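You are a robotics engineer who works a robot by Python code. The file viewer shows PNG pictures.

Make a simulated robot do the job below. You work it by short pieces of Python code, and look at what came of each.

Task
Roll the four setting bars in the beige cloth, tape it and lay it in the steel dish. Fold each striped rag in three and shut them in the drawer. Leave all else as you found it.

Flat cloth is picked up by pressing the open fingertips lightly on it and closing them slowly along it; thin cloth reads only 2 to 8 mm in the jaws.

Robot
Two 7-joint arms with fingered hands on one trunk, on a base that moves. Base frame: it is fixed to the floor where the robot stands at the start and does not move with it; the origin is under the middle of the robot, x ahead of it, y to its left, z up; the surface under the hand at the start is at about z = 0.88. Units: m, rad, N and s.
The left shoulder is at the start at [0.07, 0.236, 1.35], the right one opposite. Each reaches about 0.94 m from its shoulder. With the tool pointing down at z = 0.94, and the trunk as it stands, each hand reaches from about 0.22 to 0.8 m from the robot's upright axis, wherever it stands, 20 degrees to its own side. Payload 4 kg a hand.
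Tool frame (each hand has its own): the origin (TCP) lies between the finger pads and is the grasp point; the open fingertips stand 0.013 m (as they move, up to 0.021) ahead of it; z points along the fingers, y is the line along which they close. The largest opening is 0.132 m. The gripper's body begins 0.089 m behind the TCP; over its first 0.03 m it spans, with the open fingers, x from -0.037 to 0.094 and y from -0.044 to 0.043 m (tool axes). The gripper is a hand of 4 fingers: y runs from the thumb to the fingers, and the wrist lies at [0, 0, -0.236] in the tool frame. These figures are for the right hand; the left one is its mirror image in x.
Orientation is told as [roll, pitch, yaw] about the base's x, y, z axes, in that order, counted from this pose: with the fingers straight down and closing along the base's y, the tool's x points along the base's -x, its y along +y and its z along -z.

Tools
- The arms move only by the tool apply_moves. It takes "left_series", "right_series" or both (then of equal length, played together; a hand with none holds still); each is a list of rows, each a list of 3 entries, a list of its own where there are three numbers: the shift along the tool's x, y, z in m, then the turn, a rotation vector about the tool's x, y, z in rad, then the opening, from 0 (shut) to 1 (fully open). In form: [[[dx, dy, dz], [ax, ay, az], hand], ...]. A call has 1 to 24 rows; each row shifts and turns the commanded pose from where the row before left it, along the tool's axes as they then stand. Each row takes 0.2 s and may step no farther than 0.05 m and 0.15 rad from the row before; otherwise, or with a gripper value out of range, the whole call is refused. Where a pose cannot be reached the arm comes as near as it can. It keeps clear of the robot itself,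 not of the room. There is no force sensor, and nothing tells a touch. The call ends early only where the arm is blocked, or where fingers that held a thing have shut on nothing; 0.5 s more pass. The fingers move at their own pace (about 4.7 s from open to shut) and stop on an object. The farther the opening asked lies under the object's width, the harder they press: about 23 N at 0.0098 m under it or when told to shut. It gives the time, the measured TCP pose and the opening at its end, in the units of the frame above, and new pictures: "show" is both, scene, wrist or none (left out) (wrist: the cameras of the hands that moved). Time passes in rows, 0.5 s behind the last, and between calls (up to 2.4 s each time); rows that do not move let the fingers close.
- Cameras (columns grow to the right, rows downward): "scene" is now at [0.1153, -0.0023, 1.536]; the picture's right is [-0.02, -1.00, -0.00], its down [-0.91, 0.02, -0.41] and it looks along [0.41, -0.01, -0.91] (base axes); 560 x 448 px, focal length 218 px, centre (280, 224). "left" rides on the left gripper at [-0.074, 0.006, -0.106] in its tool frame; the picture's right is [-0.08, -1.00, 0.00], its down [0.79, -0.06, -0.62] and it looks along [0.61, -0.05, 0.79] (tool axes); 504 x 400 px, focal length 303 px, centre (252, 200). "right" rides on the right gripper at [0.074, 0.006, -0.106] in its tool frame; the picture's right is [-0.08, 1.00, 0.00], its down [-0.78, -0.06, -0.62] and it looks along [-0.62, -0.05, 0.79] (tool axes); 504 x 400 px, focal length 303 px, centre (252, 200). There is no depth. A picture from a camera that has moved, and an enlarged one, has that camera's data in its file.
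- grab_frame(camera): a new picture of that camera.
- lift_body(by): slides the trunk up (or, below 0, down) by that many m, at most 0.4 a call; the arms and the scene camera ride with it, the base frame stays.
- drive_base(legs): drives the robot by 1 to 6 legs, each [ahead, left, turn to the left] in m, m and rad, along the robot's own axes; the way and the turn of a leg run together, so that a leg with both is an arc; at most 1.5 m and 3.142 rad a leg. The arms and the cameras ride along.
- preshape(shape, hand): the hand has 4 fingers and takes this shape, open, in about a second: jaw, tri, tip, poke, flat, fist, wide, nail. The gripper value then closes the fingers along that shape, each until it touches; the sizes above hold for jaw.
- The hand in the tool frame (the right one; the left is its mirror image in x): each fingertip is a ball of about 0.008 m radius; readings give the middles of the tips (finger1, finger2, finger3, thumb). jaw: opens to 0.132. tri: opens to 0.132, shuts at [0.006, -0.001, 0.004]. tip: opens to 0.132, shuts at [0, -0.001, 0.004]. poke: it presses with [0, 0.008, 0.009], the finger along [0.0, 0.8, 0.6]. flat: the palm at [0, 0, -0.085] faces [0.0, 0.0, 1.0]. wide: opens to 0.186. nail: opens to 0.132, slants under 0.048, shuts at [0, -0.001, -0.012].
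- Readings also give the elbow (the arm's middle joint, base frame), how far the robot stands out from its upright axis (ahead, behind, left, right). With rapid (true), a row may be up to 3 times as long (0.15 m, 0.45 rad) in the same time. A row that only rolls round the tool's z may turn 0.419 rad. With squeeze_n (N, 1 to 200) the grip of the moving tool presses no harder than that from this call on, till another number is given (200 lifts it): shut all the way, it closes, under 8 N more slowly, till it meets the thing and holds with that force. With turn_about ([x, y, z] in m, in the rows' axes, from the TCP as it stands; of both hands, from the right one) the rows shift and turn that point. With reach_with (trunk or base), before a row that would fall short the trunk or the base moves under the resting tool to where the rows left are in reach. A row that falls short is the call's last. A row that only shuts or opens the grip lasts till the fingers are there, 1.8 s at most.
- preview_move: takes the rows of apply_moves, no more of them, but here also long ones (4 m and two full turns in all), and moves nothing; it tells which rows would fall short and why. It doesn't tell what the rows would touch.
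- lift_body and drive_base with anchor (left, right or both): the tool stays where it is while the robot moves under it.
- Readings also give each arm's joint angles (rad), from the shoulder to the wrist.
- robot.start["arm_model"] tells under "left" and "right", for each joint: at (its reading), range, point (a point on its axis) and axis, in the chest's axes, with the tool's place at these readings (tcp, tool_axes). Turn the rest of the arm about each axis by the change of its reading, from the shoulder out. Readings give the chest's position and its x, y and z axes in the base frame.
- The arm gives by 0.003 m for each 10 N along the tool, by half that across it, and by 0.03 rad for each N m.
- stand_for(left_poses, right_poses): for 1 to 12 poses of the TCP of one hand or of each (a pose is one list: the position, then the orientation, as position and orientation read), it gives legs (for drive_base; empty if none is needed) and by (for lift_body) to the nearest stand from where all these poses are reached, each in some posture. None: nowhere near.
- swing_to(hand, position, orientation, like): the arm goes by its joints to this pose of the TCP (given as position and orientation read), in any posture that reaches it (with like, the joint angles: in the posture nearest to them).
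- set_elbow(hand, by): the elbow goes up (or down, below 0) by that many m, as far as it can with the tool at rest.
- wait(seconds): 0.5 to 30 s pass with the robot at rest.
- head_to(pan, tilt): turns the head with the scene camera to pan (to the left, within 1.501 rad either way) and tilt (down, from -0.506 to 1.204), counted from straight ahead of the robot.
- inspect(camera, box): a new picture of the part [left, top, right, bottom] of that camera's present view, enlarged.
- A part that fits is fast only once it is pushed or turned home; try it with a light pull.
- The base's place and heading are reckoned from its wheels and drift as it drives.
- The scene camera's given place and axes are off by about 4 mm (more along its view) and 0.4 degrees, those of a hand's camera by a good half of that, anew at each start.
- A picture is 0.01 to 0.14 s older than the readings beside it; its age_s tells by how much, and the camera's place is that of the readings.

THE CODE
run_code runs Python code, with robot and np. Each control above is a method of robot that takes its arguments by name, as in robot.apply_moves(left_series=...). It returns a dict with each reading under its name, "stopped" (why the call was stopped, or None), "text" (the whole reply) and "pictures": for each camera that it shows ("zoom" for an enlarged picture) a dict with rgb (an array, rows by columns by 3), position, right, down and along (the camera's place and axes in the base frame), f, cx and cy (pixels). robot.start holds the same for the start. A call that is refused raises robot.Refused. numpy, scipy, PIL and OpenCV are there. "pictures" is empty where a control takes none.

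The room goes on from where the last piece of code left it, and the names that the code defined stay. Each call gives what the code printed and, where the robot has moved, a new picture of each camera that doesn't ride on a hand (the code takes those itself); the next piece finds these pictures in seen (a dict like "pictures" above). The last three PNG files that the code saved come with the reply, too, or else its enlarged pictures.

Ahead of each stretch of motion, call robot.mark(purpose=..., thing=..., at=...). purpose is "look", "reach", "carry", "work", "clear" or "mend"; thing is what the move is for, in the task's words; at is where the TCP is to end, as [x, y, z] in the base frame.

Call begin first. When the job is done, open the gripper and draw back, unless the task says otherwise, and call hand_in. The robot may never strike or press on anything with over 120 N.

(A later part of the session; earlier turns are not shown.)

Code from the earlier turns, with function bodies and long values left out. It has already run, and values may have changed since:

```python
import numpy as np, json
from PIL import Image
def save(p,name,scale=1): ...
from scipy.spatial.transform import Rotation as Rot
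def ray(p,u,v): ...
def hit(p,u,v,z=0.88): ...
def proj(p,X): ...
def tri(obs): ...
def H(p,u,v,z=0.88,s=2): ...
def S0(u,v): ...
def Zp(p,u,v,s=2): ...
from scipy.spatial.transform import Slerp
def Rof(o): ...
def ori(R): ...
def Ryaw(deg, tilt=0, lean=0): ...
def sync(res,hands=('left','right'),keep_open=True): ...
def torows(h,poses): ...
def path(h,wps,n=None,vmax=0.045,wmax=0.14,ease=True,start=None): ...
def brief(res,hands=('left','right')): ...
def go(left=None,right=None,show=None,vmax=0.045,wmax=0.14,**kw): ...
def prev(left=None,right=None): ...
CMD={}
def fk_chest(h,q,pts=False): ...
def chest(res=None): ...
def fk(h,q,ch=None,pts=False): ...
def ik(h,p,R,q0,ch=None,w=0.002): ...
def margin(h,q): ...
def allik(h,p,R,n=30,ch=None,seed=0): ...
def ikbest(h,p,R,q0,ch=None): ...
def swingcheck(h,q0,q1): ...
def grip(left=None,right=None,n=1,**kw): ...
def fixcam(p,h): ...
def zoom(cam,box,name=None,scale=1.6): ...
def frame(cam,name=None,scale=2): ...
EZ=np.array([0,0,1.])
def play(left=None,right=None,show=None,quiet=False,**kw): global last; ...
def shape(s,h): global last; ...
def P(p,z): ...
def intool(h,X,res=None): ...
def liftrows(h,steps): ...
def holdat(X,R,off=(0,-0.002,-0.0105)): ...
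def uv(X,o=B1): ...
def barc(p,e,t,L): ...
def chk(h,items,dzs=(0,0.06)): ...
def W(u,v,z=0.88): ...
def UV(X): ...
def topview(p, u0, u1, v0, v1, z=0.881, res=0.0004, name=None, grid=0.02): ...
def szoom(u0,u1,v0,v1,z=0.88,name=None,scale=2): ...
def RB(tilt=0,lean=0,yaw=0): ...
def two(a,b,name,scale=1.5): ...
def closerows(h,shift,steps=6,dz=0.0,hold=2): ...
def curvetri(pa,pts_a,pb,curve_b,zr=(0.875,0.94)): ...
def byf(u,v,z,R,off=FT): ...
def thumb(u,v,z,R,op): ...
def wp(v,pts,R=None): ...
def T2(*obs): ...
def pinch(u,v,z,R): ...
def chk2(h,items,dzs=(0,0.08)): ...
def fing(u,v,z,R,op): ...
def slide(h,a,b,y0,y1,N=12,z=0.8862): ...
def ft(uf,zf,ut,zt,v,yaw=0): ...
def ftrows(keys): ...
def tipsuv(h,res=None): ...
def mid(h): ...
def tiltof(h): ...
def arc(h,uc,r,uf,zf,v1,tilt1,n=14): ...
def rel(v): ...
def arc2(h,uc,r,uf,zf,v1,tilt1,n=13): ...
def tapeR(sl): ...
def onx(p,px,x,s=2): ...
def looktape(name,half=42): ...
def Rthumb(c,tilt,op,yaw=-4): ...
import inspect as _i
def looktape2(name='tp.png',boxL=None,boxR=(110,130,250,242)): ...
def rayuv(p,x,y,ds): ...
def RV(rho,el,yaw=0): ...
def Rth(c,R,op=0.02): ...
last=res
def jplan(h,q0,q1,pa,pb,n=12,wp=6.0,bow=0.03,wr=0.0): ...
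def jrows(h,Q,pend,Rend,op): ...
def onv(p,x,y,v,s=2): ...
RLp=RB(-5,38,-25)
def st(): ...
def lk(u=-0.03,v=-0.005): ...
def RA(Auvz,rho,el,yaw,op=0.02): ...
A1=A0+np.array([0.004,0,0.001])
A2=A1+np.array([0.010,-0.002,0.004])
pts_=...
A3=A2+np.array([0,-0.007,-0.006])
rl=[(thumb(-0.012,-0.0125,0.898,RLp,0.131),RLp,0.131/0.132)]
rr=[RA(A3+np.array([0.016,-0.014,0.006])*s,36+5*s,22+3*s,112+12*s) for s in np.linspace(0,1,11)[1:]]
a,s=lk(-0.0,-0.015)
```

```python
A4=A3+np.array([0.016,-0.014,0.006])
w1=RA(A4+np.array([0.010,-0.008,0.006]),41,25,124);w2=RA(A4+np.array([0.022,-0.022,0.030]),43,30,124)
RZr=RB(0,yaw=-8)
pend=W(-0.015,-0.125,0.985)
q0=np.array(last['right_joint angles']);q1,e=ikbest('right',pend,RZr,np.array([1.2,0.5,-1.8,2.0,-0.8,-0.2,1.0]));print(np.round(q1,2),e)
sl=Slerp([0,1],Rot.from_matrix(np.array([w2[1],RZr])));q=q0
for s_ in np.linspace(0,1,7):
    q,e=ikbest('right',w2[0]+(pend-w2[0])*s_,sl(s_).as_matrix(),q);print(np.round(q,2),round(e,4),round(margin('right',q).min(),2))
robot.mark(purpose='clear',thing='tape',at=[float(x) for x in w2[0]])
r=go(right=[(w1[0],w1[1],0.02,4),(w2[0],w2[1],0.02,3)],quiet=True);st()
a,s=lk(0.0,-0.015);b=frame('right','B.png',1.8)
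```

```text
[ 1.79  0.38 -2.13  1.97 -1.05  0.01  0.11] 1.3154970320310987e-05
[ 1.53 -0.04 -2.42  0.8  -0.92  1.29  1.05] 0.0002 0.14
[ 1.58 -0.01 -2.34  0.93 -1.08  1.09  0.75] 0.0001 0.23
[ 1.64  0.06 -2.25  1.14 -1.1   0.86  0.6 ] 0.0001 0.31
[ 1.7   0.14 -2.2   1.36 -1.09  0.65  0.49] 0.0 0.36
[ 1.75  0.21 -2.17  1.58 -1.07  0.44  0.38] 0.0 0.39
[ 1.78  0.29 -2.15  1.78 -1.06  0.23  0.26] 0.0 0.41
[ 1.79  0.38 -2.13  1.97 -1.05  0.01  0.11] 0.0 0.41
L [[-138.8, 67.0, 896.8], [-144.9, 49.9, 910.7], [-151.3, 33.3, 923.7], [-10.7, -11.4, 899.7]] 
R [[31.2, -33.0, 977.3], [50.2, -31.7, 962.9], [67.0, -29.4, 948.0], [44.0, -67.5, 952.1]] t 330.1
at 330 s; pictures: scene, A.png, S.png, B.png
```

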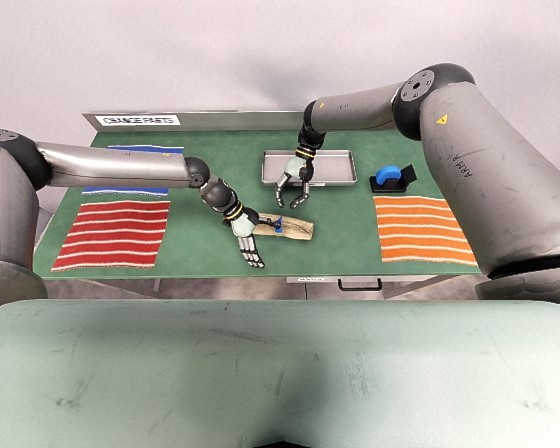

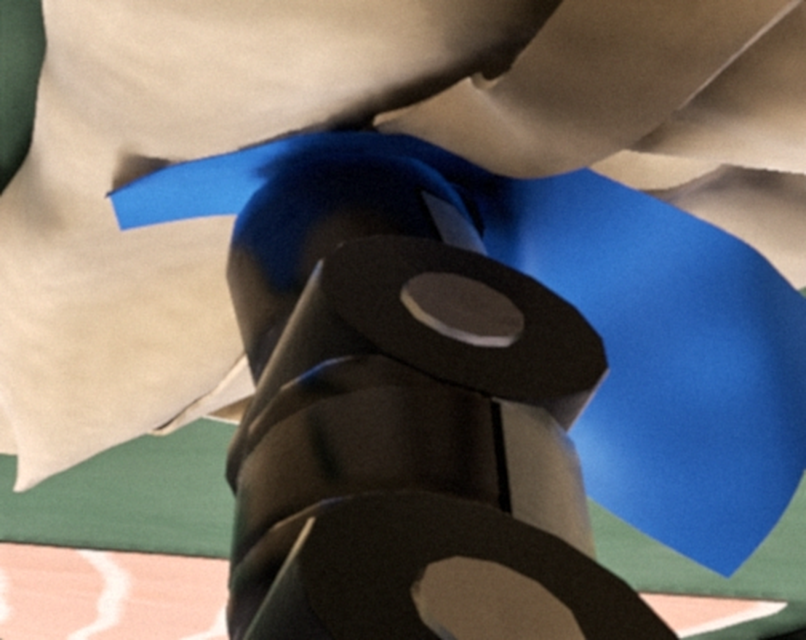

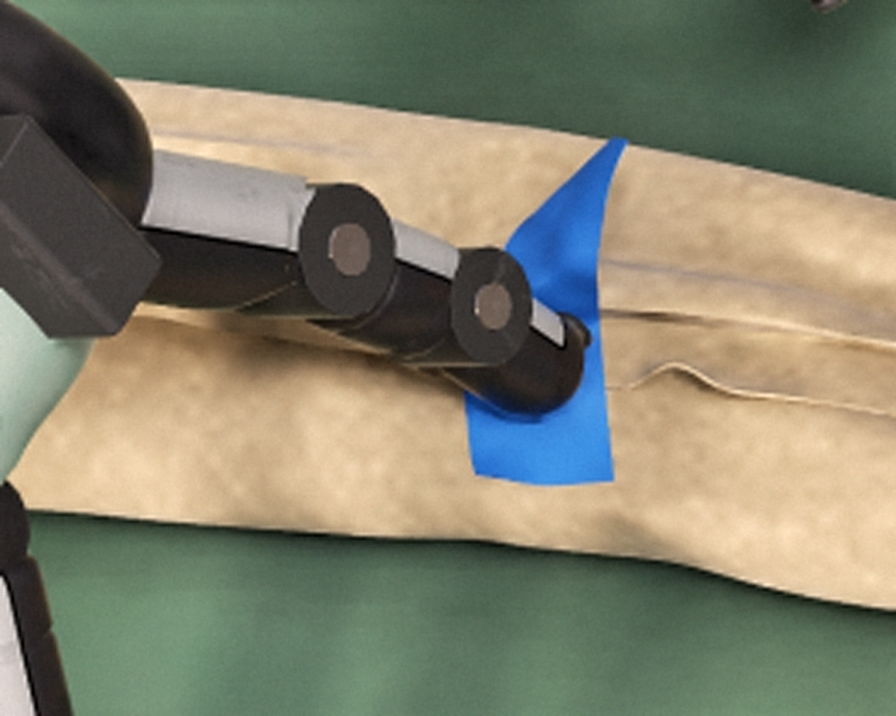

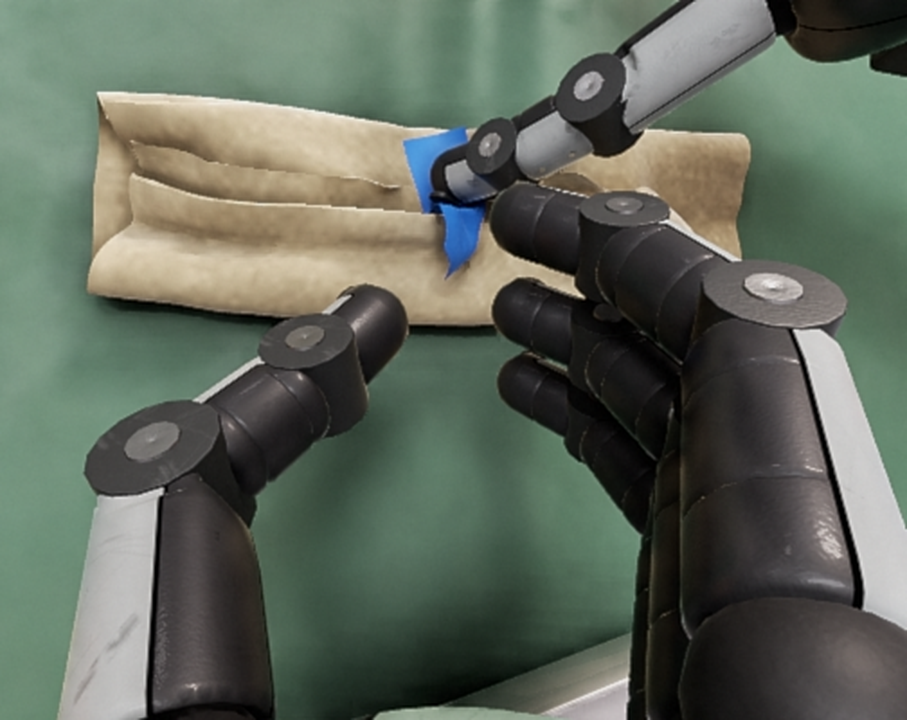

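```python
print(T2((a,728/1.6,575/1.6),(s,622/1.6,140/1.6),(b,448/1.8,277/1.8)))
b2=zoom('right',[200,55,300,165],'B.png',1.8)
pL=frame('left');c=proj(pL,W(0.012,-0.015,0.90));a=zoom('left',[max(0,c[0]-90),max(0,c[1]-55),min(504,c[0]+60),c[1]+65],'A.png',1.6)
topview(s,-0.07,0.05,-0.08,0.06,0.896,0.00014,'T.png',grid=0.01)
```

```text
(array([ 0.0265, -0.0372,  0.918 ]), array([0.0014, 0.0028, 0.0027]))
at 330 s; pictures: B.png, A.png, T.png
```

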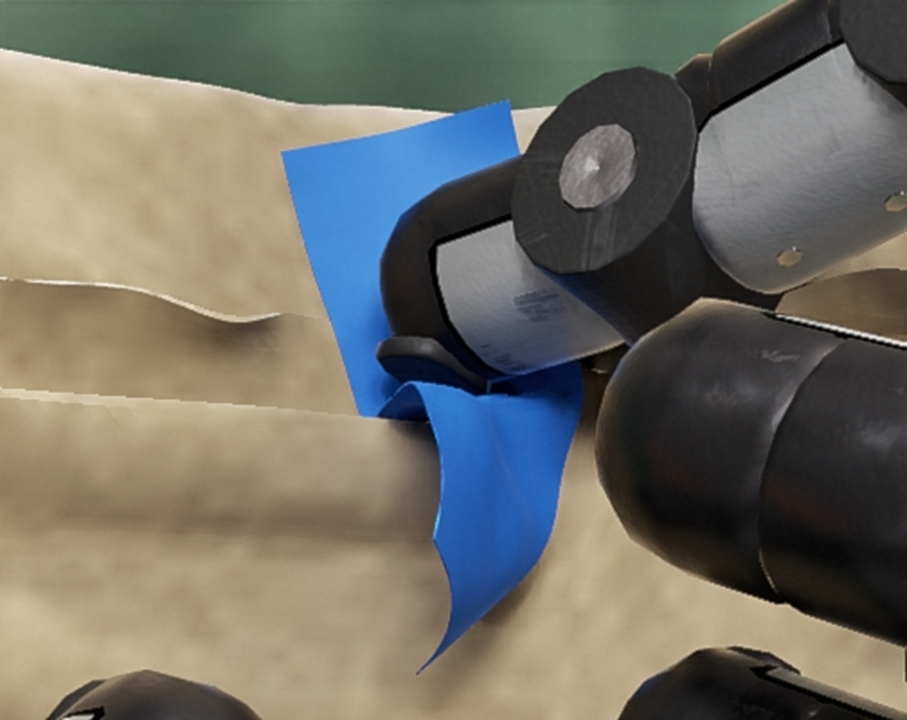

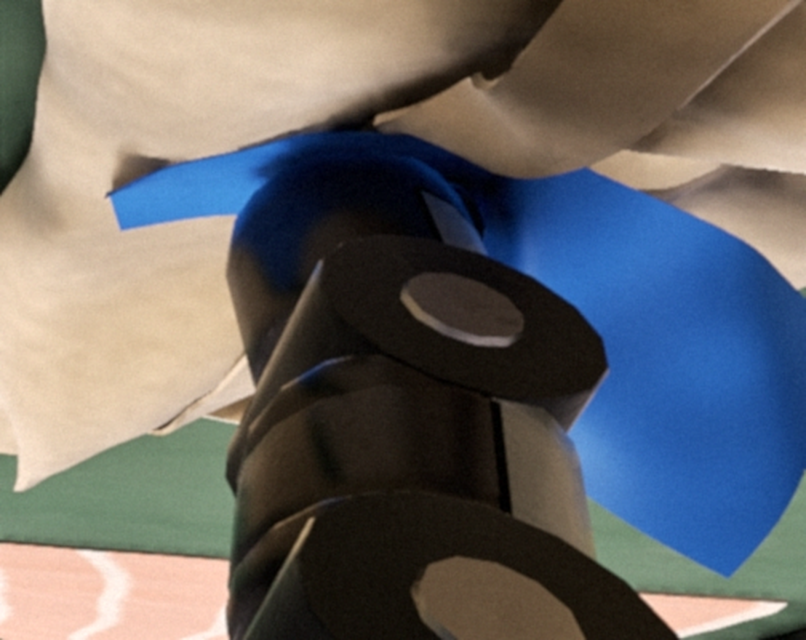

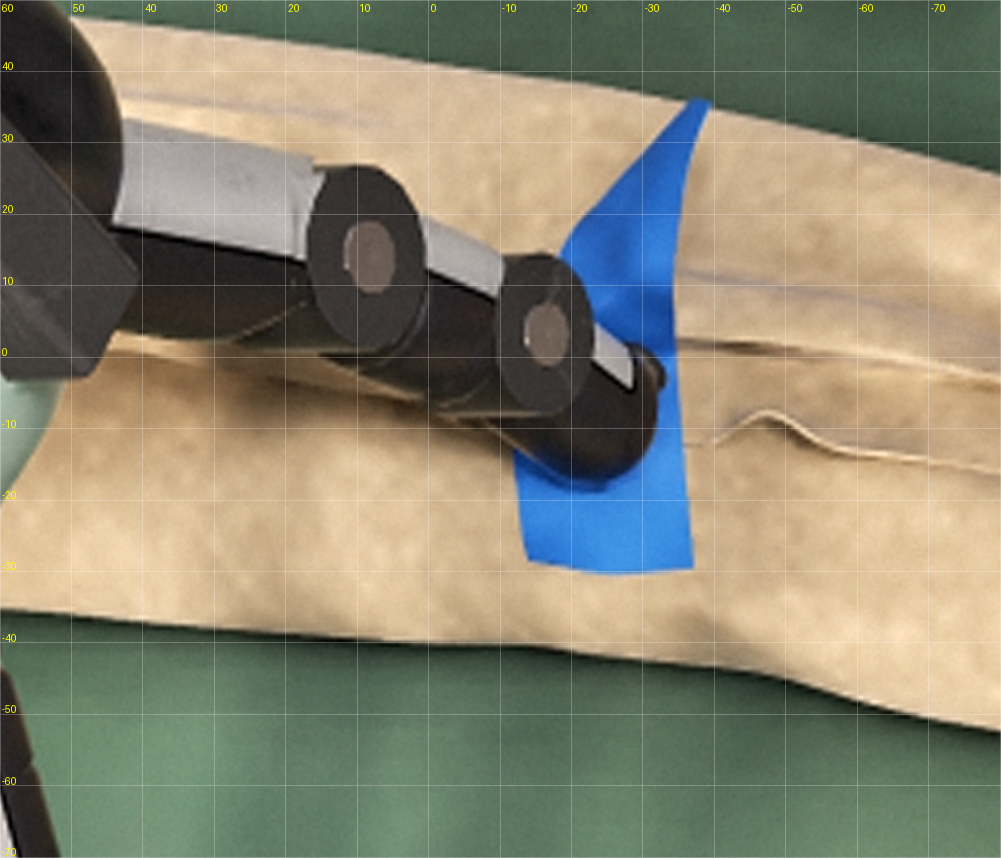

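```python
def Lr(u,v,z): return (thumb(u/1000,v/1000,z/1000,RLp,0.131),RLp,0.131/0.132)
pts_=[(-11,-12,902),(-8,-10,907),(-2,-9,910),(3,-10,909),(4,-12,904),(4,-13,900),(4,-13,898.5),
      (4,-13,902),(7,-12,908),(12,-13,911),(14,-16,908),(14,-19,903),(14,-20,899.5),(14,-20,898.5)]
rl=[Lr(*p) for p in pts_]
rr=path('right',[(W(0.02,-0.10,0.985),Slerp([0,1],Rot.from_matrix(np.array([CMD['right'][1],RZr])))(0.45).as_matrix(),0.06),(W(-0.015,-0.135,0.985),RZr,0.10)])
print(len(rr))
robot.mark(purpose='work',thing='tape',at=[float(x) for x in rl[-1][0]])
r=play(left=rl,right=rr,quiet=True);st();print(last['right_joint angles'])
a,s=lk(0.012,-0.02);b=frame('right','B.png',1.8)
```

```text
13
L [[-113.6, 59.0, 896.7], [-119.7, 41.8, 910.7], [-126.0, 25.3, 923.7], [15.4, -19.4, 899.6]] 
R [[-75.8, -149.9, 979.5], [-73.0, -128.2, 979.3], [-70.0, -104.9, 977.6], [43.7, -144.1, 980.1]] t 333.4
[1.883, 0.347, -2.251, 2.004, -0.941, 0.044, 0.143]
at 334 s; pictures: scene, A.png, S.png, B.png
```

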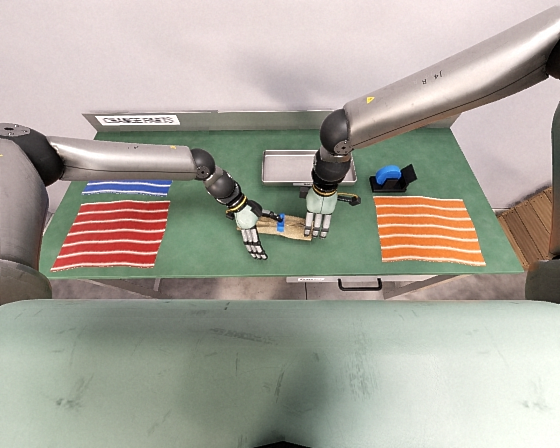

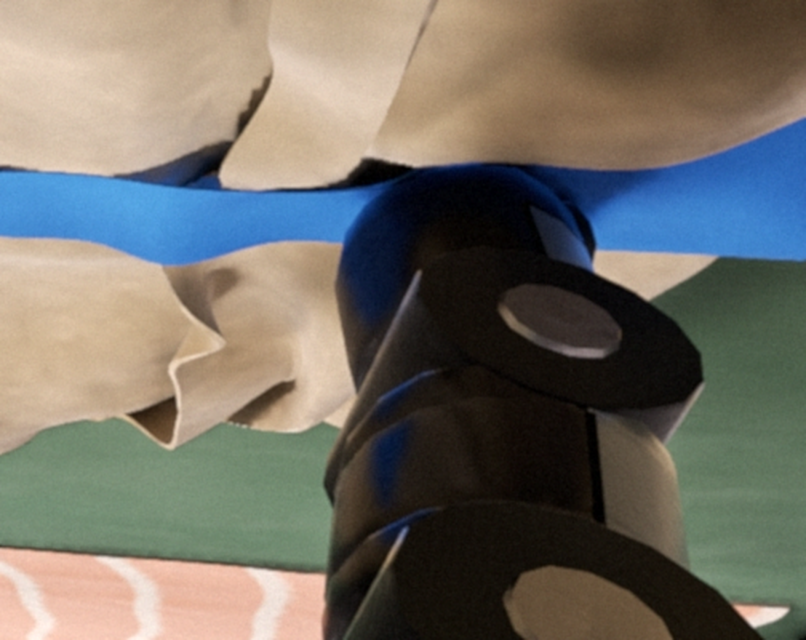

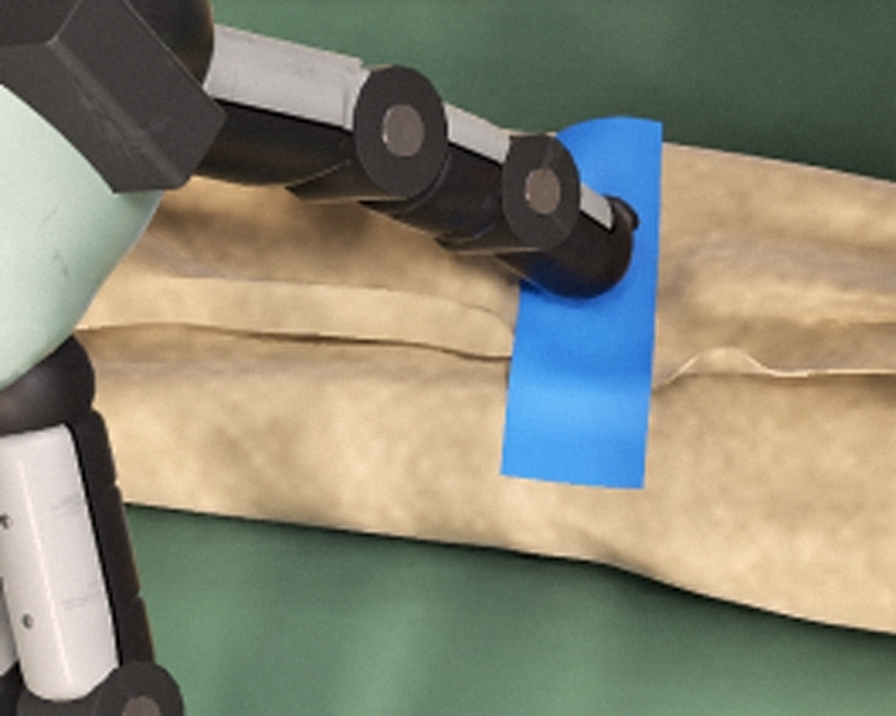

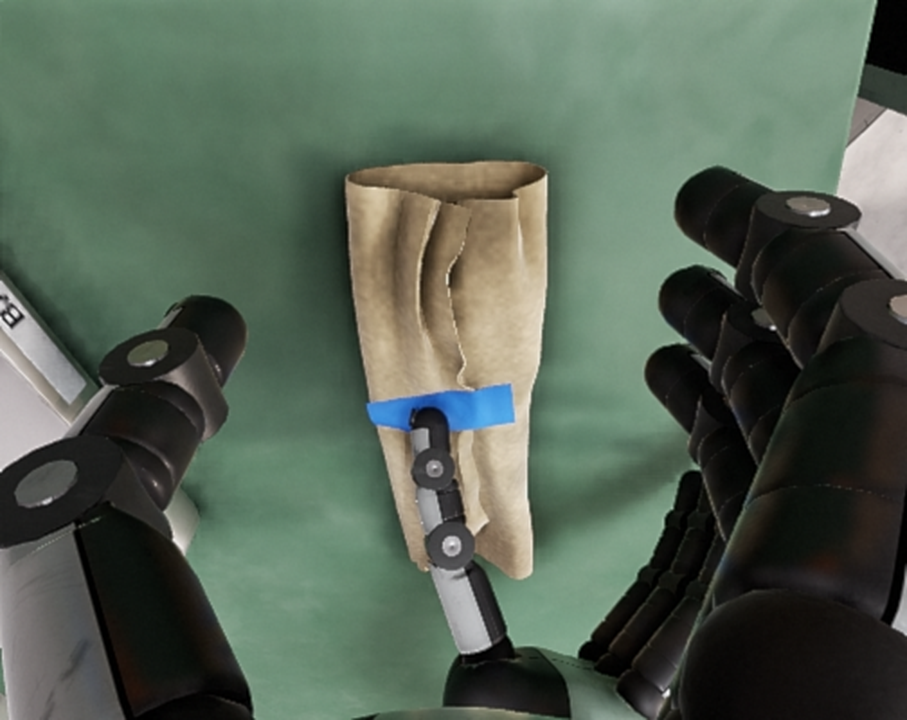

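```python
topview(s,-0.07,0.05,-0.08,0.06,0.895,0.00014,'T.png',grid=0.01)
b2=zoom('right',[185,185,315,265],'B.png',2)
```

```text
at 334 s; pictures: T.png, B.png
```

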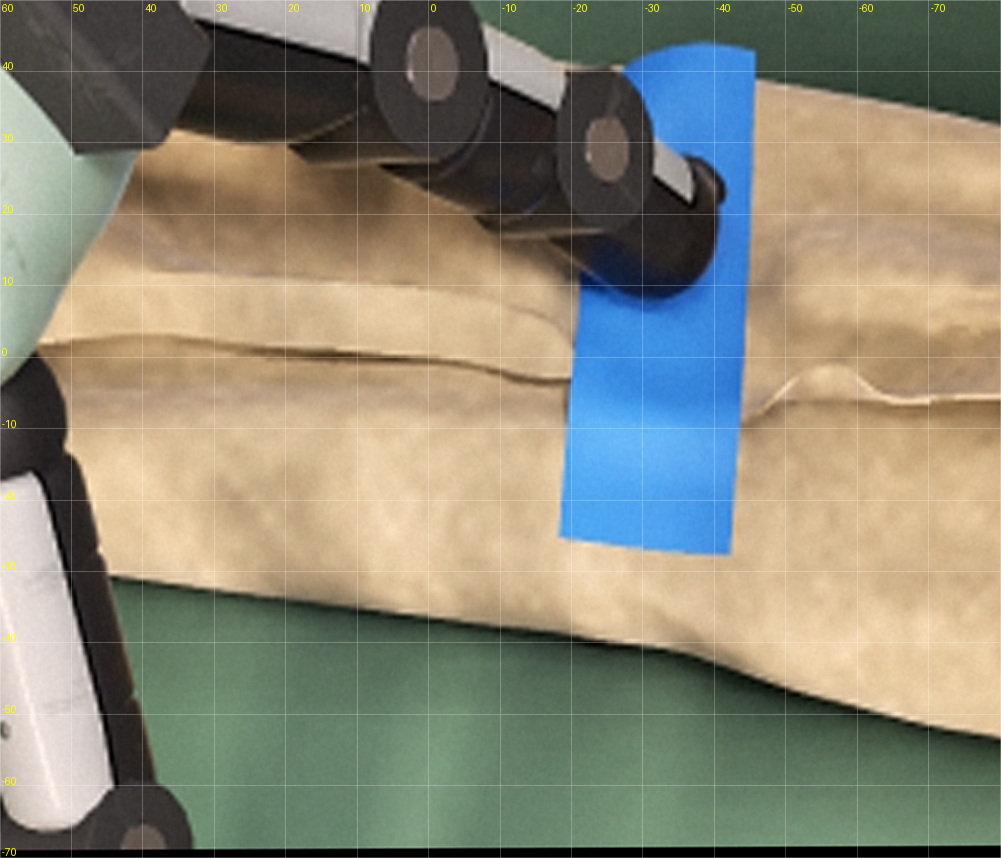

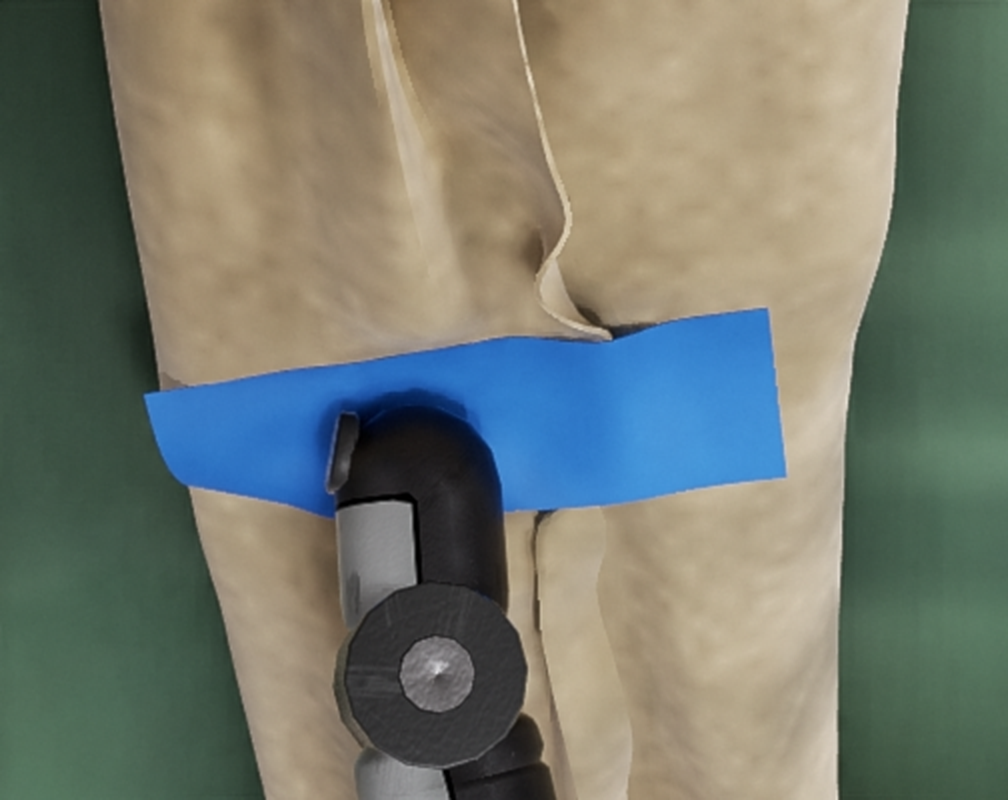

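```python
pts_=[(14,-20,902),(18,-21,907),(24,-22,908),(28,-22,905),(28,-22,901),(28,-22,898.5),(28,-22,898.5),(28,-22,903),(22,-21,910),(6,-21,913),(-10,-23,912),(-17,-24,908),(-18,-24,903),(-18,-24,899),(-18,-24,897),(-18,-24,897),
      (-18,-24,902),(-18,-20,906),(-17.5,-15,905),(-17.5,-14,900),(-17.5,-14,897),(-17.5,-14,897)]
rl=[Lr(*p) for p in pts_]
robot.mark(purpose='work',thing='tape',at=[float(x) for x in rl[-1][0]])
r=play(left=rl,quiet=True);st()
a,s=lk(0.0,-0.02);b2=zoom('right',[185,185,315,265],'B.png',2)
```

```text
L [[-145.6, 64.8, 896.3], [-151.7, 47.7, 910.3], [-158.0, 31.1, 923.3], [-16.6, -13.5, 899.2]] 
R [[-76.1, -149.8, 979.8], [-73.2, -128.2, 979.5], [-70.2, -104.9, 977.9], [43.5, -144.1, 980.3]] t 338.0
at 338 s; pictures: scene, A.png, S.png, B.png
```

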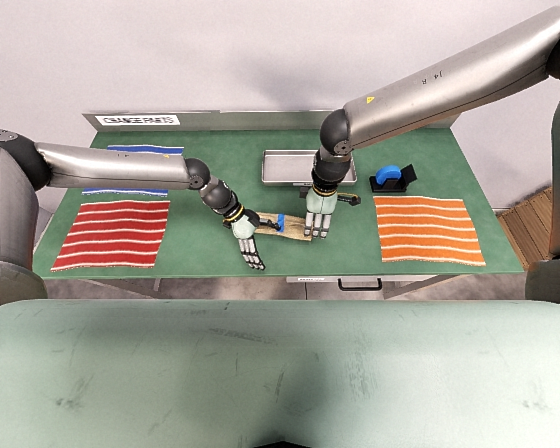

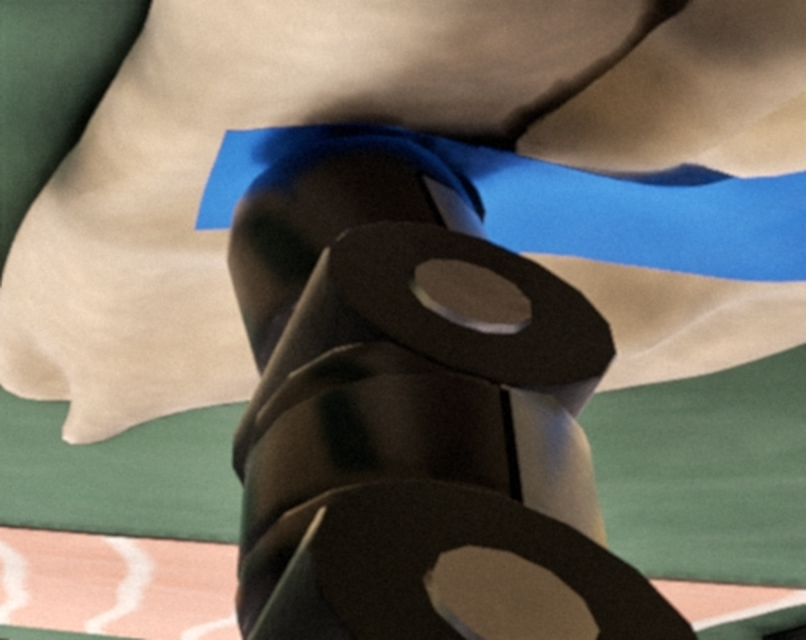

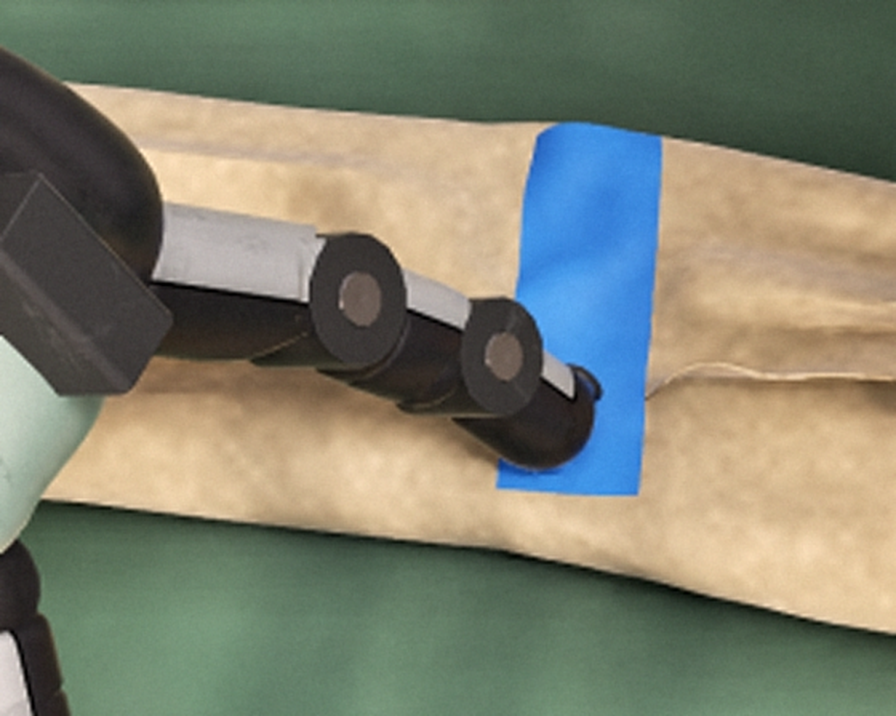

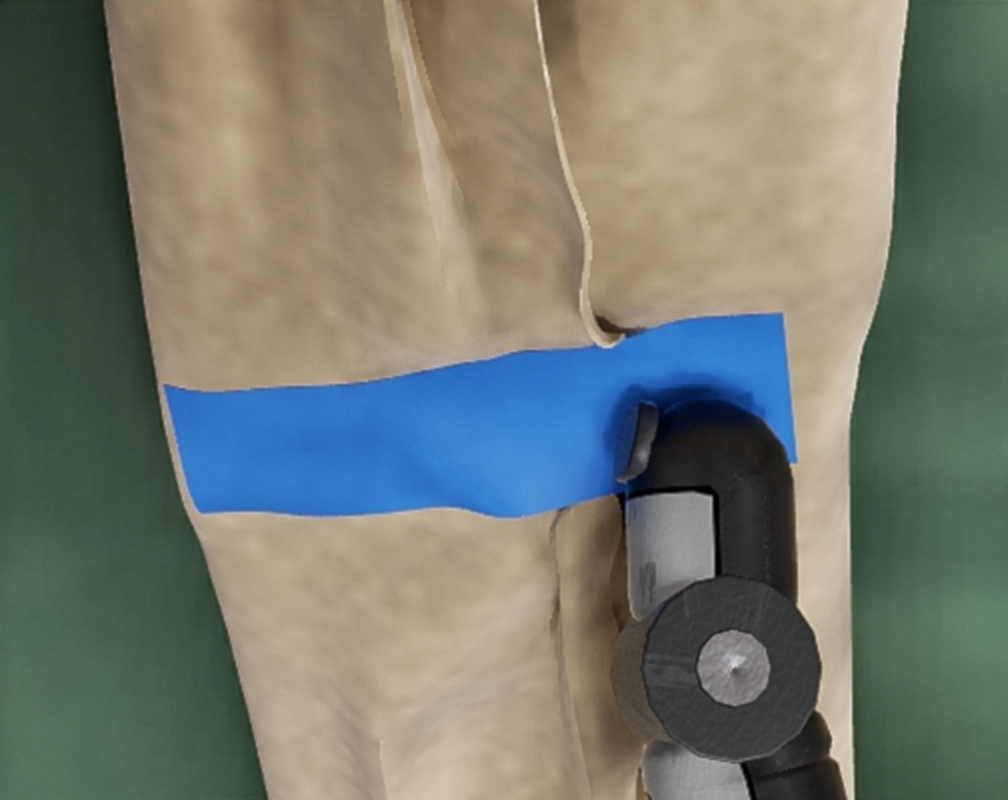

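```python
RZl=RB(0,yaw=-7)
pl=W(0.018,0.125,0.975)
robot.mark(purpose='reach',thing='roll',at=[float(x) for x in pl])
r=go(left=[(thumb(-0.017,-0.008,0.915,RLp,0.131),RLp,0.131,2),(thumb(0.03,0.06,0.965,RB(-2,18,-15),0.125),RB(-2,18,-15),0.11),(pl,RZl,0.10)],quiet=True);st()
s=szoom(-0.08,0.08,-0.17,0.15,z=0.89,name='S.png')
pL=frame('left');pR=frame('right');two(pL,pR,'LR.png')
topview(s,-0.08,0.07,-0.17,0.15,0.888,0.0003,'T.png',grid=0.02)
```

```text
L [[-35.6, 155.1, 969.6], [-38.8, 132.2, 968.3], [-40.4, 110.5, 969.0], [78.2, 119.1, 970.5]] 
R [[-75.7, -149.9, 979.7], [-73.0, -128.3, 979.4], [-70.0, -105.0, 977.8], [43.8, -144.1, 980.2]] t 340.5
at 341 s; pictures: scene, S.png, LR.png, T.png
```

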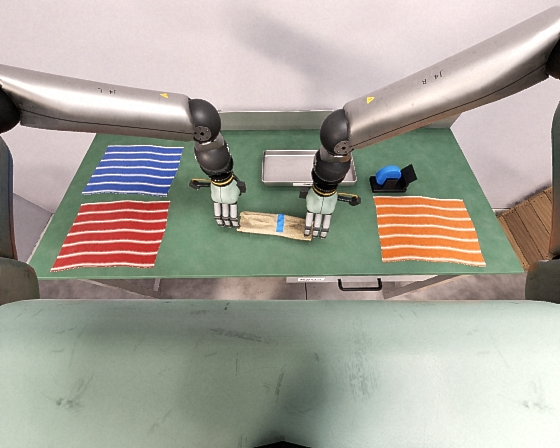

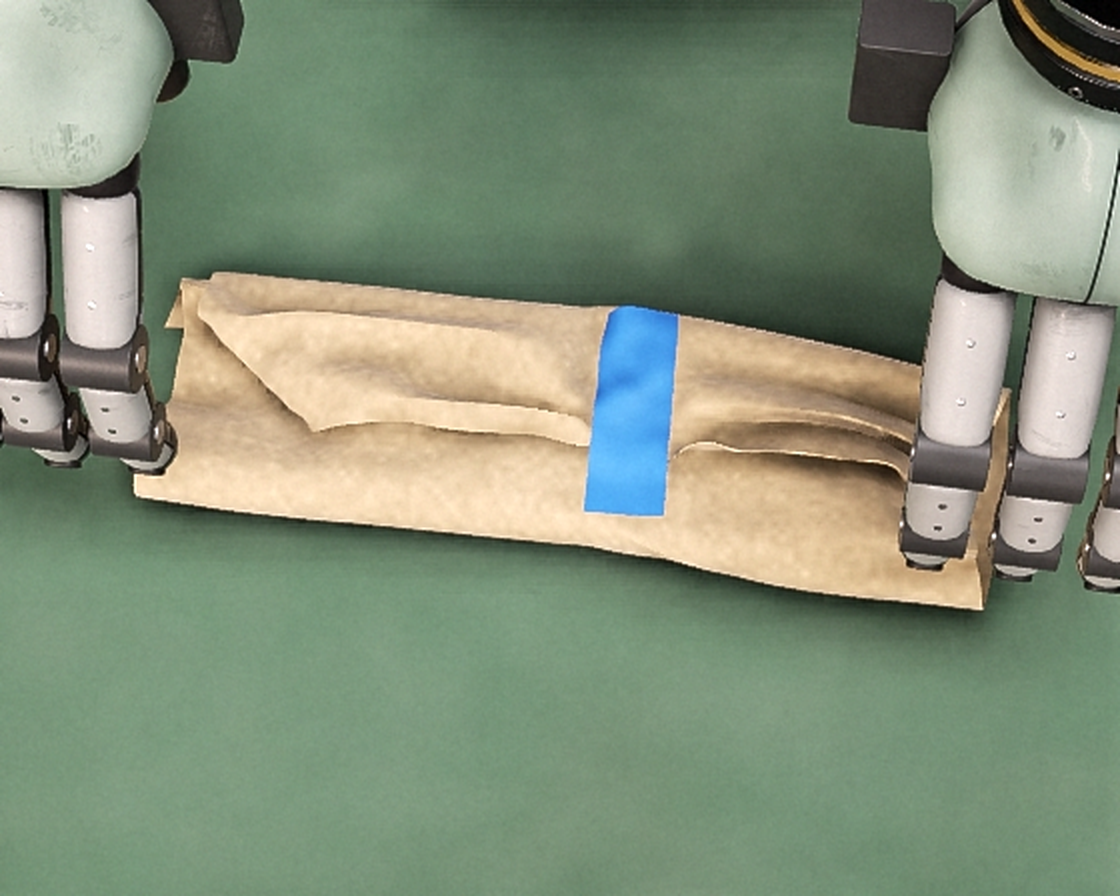

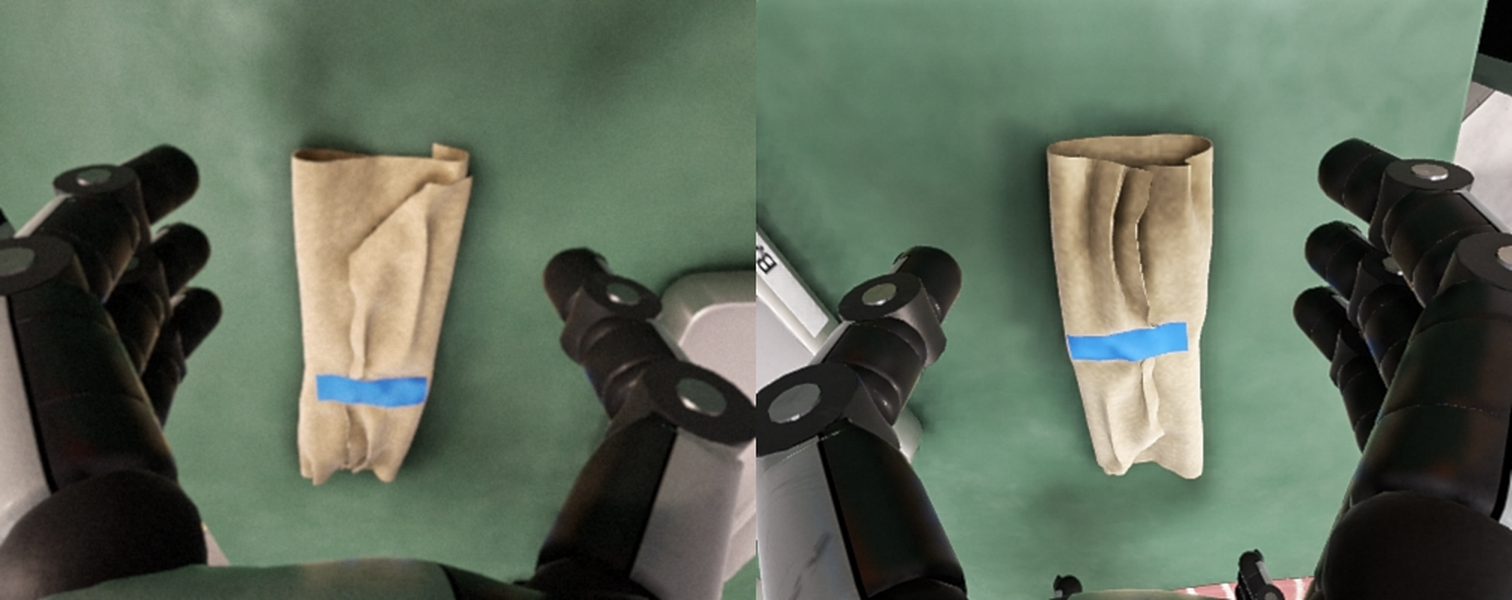

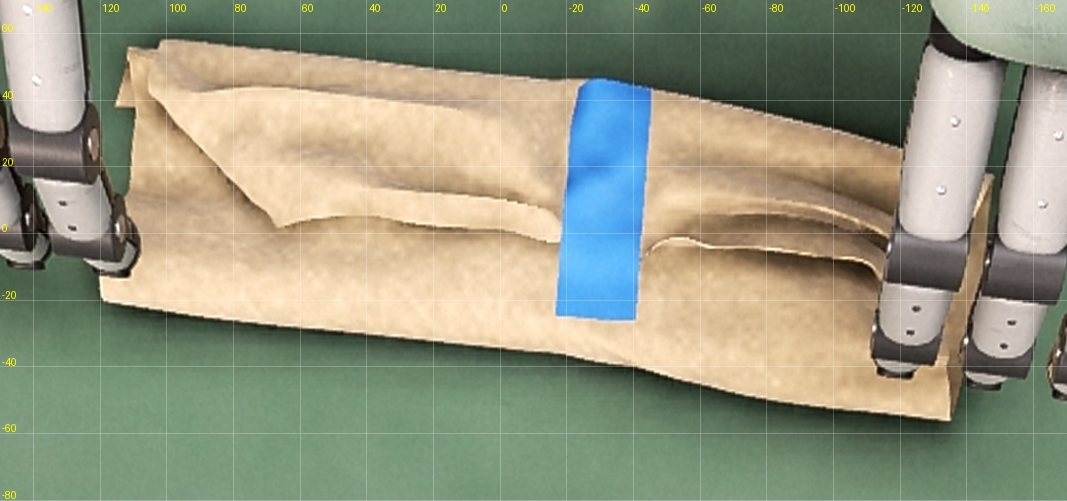

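```python
sd=szoom(0.14,0.38,-0.36,0.08,z=0.9)
topview(sd,0.14,0.38,-0.36,0.08,0.905,0.00045,'T.png',grid=0.02)
topview(pL,-0.06,0.09,0.0,0.16,0.888,0.0003,'TL.png',grid=0.02)
topview(pR,-0.09,0.06,-0.18,-0.02,0.888,0.0003,'TR.png',grid=0.02)
A_=Image.open('TL.png');B_=Image.open('TR.png');im=Image.new('RGB',(A_.width+B_.width,A_.height));im.paste(A_,(0,0));im.paste(B_,(A_.width,0));im.save('TLR.png')
chk2('left',[('d',W(0.257,-0.03,0.90),RB(0)),('d_hi',W(0.257,-0.03,0.98),RB(0)),('d_t',W(0.257,-0.03,0.90),RB(12))],dzs=(0,-0.08))
chk2('right',[('d',W(0.257,-0.235,0.90),RB(0)),('d_hi',W(0.257,-0.235,0.98),RB(0))],dzs=(0,-0.08))
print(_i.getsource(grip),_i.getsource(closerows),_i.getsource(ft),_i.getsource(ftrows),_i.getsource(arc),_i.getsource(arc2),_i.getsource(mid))
```

```text
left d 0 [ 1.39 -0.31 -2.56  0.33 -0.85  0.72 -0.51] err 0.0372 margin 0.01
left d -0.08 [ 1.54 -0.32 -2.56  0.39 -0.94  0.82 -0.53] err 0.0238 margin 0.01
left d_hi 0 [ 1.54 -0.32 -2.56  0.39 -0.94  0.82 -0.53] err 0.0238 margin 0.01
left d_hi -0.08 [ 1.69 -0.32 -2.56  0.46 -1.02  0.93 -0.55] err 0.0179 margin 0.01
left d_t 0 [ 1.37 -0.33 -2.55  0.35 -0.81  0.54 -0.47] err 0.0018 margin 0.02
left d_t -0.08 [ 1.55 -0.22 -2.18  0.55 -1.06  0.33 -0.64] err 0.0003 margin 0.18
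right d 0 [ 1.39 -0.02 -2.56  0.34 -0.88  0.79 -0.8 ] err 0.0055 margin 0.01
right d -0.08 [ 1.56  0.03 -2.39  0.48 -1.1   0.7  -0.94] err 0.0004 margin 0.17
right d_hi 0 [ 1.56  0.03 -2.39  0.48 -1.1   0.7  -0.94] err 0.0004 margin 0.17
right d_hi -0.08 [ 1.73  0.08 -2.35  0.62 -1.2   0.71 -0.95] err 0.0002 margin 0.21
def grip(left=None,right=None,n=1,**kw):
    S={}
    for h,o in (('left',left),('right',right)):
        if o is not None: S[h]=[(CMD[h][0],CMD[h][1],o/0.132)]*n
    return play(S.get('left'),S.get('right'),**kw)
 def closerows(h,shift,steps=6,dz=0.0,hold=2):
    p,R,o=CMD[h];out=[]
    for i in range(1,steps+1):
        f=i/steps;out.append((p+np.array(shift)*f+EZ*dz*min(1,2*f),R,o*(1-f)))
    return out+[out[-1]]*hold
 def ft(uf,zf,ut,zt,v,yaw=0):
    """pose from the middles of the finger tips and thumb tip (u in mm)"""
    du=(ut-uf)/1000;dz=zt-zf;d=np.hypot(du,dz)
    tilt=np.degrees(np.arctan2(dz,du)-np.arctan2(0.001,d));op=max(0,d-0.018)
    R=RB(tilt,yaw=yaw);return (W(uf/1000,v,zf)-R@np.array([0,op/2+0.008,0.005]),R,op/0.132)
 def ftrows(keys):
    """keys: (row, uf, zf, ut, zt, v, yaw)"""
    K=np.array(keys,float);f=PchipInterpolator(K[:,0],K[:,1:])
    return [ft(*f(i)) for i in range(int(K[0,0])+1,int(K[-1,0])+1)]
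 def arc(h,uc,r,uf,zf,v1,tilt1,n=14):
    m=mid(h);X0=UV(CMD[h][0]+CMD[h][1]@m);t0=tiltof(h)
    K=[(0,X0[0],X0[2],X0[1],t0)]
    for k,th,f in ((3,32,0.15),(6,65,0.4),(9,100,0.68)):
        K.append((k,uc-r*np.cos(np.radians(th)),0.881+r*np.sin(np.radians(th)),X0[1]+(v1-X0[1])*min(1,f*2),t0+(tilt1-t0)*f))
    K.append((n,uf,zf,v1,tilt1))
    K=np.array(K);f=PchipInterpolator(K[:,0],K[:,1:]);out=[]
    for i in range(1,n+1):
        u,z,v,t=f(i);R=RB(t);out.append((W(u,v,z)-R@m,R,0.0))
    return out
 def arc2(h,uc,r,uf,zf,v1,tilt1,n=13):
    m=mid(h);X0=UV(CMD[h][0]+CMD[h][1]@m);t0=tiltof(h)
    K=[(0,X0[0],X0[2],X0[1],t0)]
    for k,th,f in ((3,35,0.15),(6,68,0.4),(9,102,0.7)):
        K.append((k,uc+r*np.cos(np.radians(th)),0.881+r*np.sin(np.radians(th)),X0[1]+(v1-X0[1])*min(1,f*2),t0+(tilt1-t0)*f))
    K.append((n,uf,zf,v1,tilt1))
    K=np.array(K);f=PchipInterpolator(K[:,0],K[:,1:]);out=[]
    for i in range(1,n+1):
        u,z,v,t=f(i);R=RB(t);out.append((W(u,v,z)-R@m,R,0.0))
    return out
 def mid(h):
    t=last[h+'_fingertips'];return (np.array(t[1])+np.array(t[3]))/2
at 341 s; pictures: TL.png, TR.png, TLR.png
```

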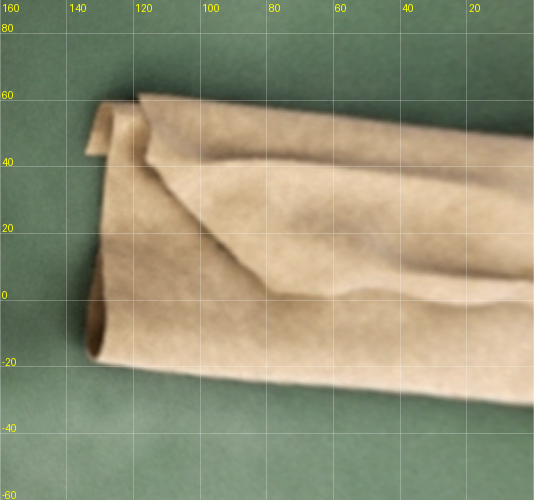

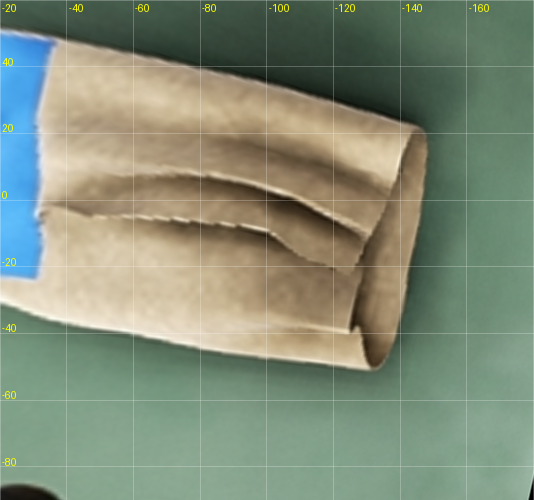

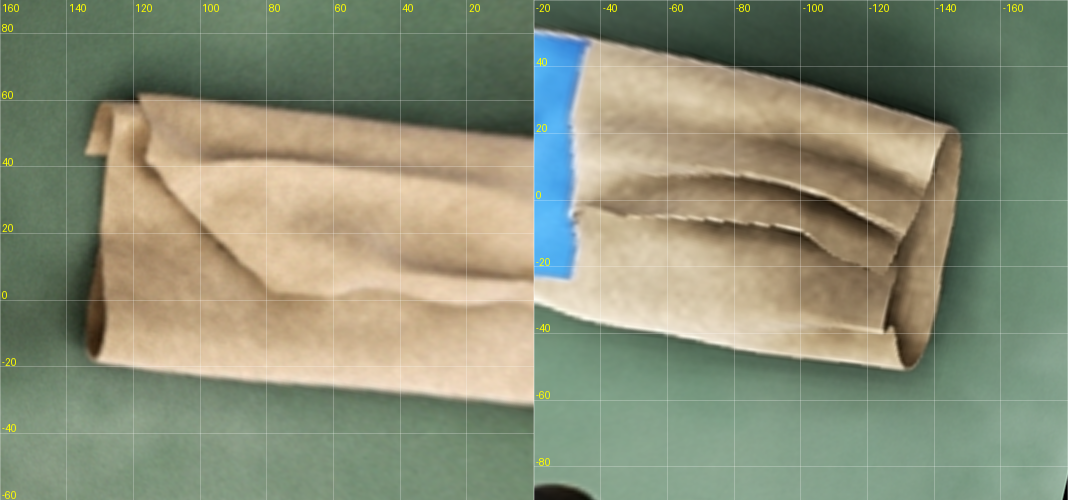

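View /tmp/T.png

```text
The path /tmp/T.png does not exist. Please provide a valid path.
```

```python
topview(sd,0.14,0.38,-0.36,0.08,0.905,0.00045,'T.png',grid=0.02)
dz_=zoom('scene',[270,255,470,305],'D.png',2.2)
print(dz_['rgb'].shape)
```

```text
(448, 560, 3)
at 341 s; pictures: T.png, D.png
```

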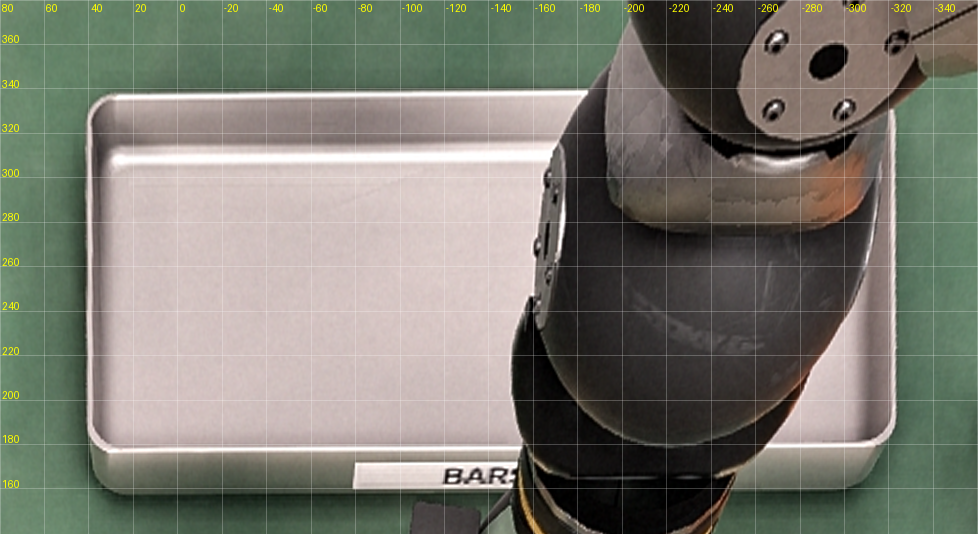

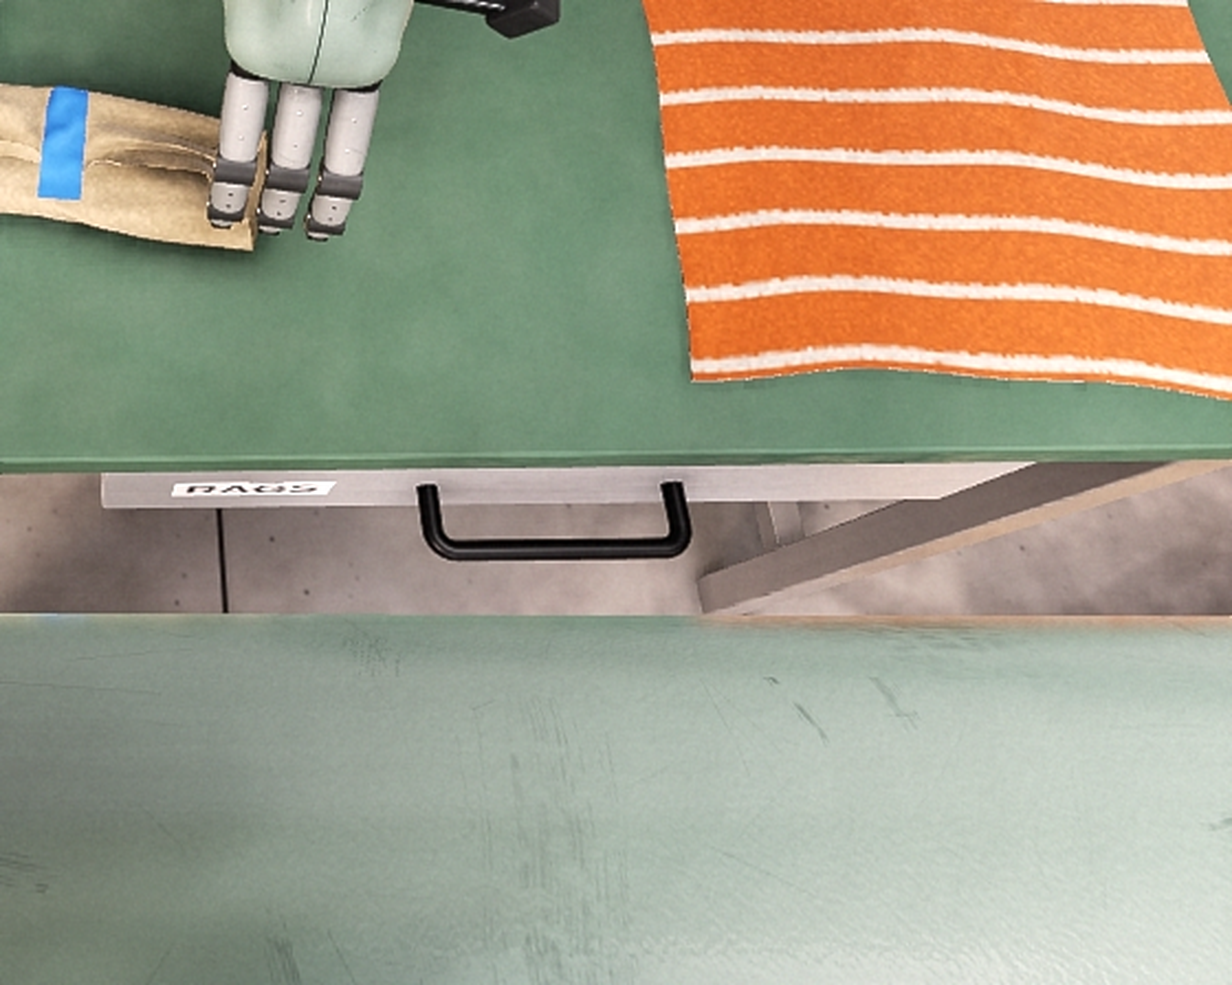

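```python
RZl=RB(0,yaw=-6);RZr=RB(0,yaw=-9)
gl=W(0.019,0.104,0.8945);gr=W(-0.008,-0.108,0.8935)
robot.mark(purpose='reach',thing='roll',at=[float(x) for x in gl])
r=go(left=[(gl+EZ*0.03,RZl,0.10,3),(gl,RZl,0.10,3)],right=[(gr+EZ*0.03,RZr,0.10,3),(gr,RZr,0.10,3)],quiet=True);st()
pL=frame('left');pR=frame('right');two(pL,pR,'LR0.png')
ops=np.linspace(0.10,0.0,21)[1:]
r=play(left=[(gl,RZl,o/0.132) for o in ops]+[(gl,RZl,0)]*3,right=[(gr,RZr,o/0.132) for o in ops]+[(gr,RZr,0)]*3,quiet=True,squeeze_n=18);st()
print(last['left_opening'],last['right_opening'])
pL=frame('left');pR=frame('right');two(pL,pR,'LR.png')
s=szoom(-0.08,0.08,-0.17,0.15,z=0.89,name='S.png')
```

```text
L [[-35.1, 132.7, 888.8], [-38.0, 109.8, 887.6], [-39.4, 88.1, 888.5], [80.1, 96.2, 890.6]] 
R [[-68.6, -121.5, 888.5], [-65.4, -99.9, 888.3], [-62.0, -76.6, 886.8], [51.0, -117.7, 889.1]] t 342.3
L [[20.5, 127.2, 892.5], [6.5, 104.4, 888.5], [12.6, 81.4, 891.8], [25.4, 103.1, 894.7]] 
R [[-14.3, -131.2, 891.2], [-21.8, -106.7, 888.6], [-12.0, -85.6, 890.1], [-2.0, -109.1, 893.0]] t 353.0
0.0048 0.0058
at 353 s; pictures: scene, LR0.png, LR.png, S.png
```

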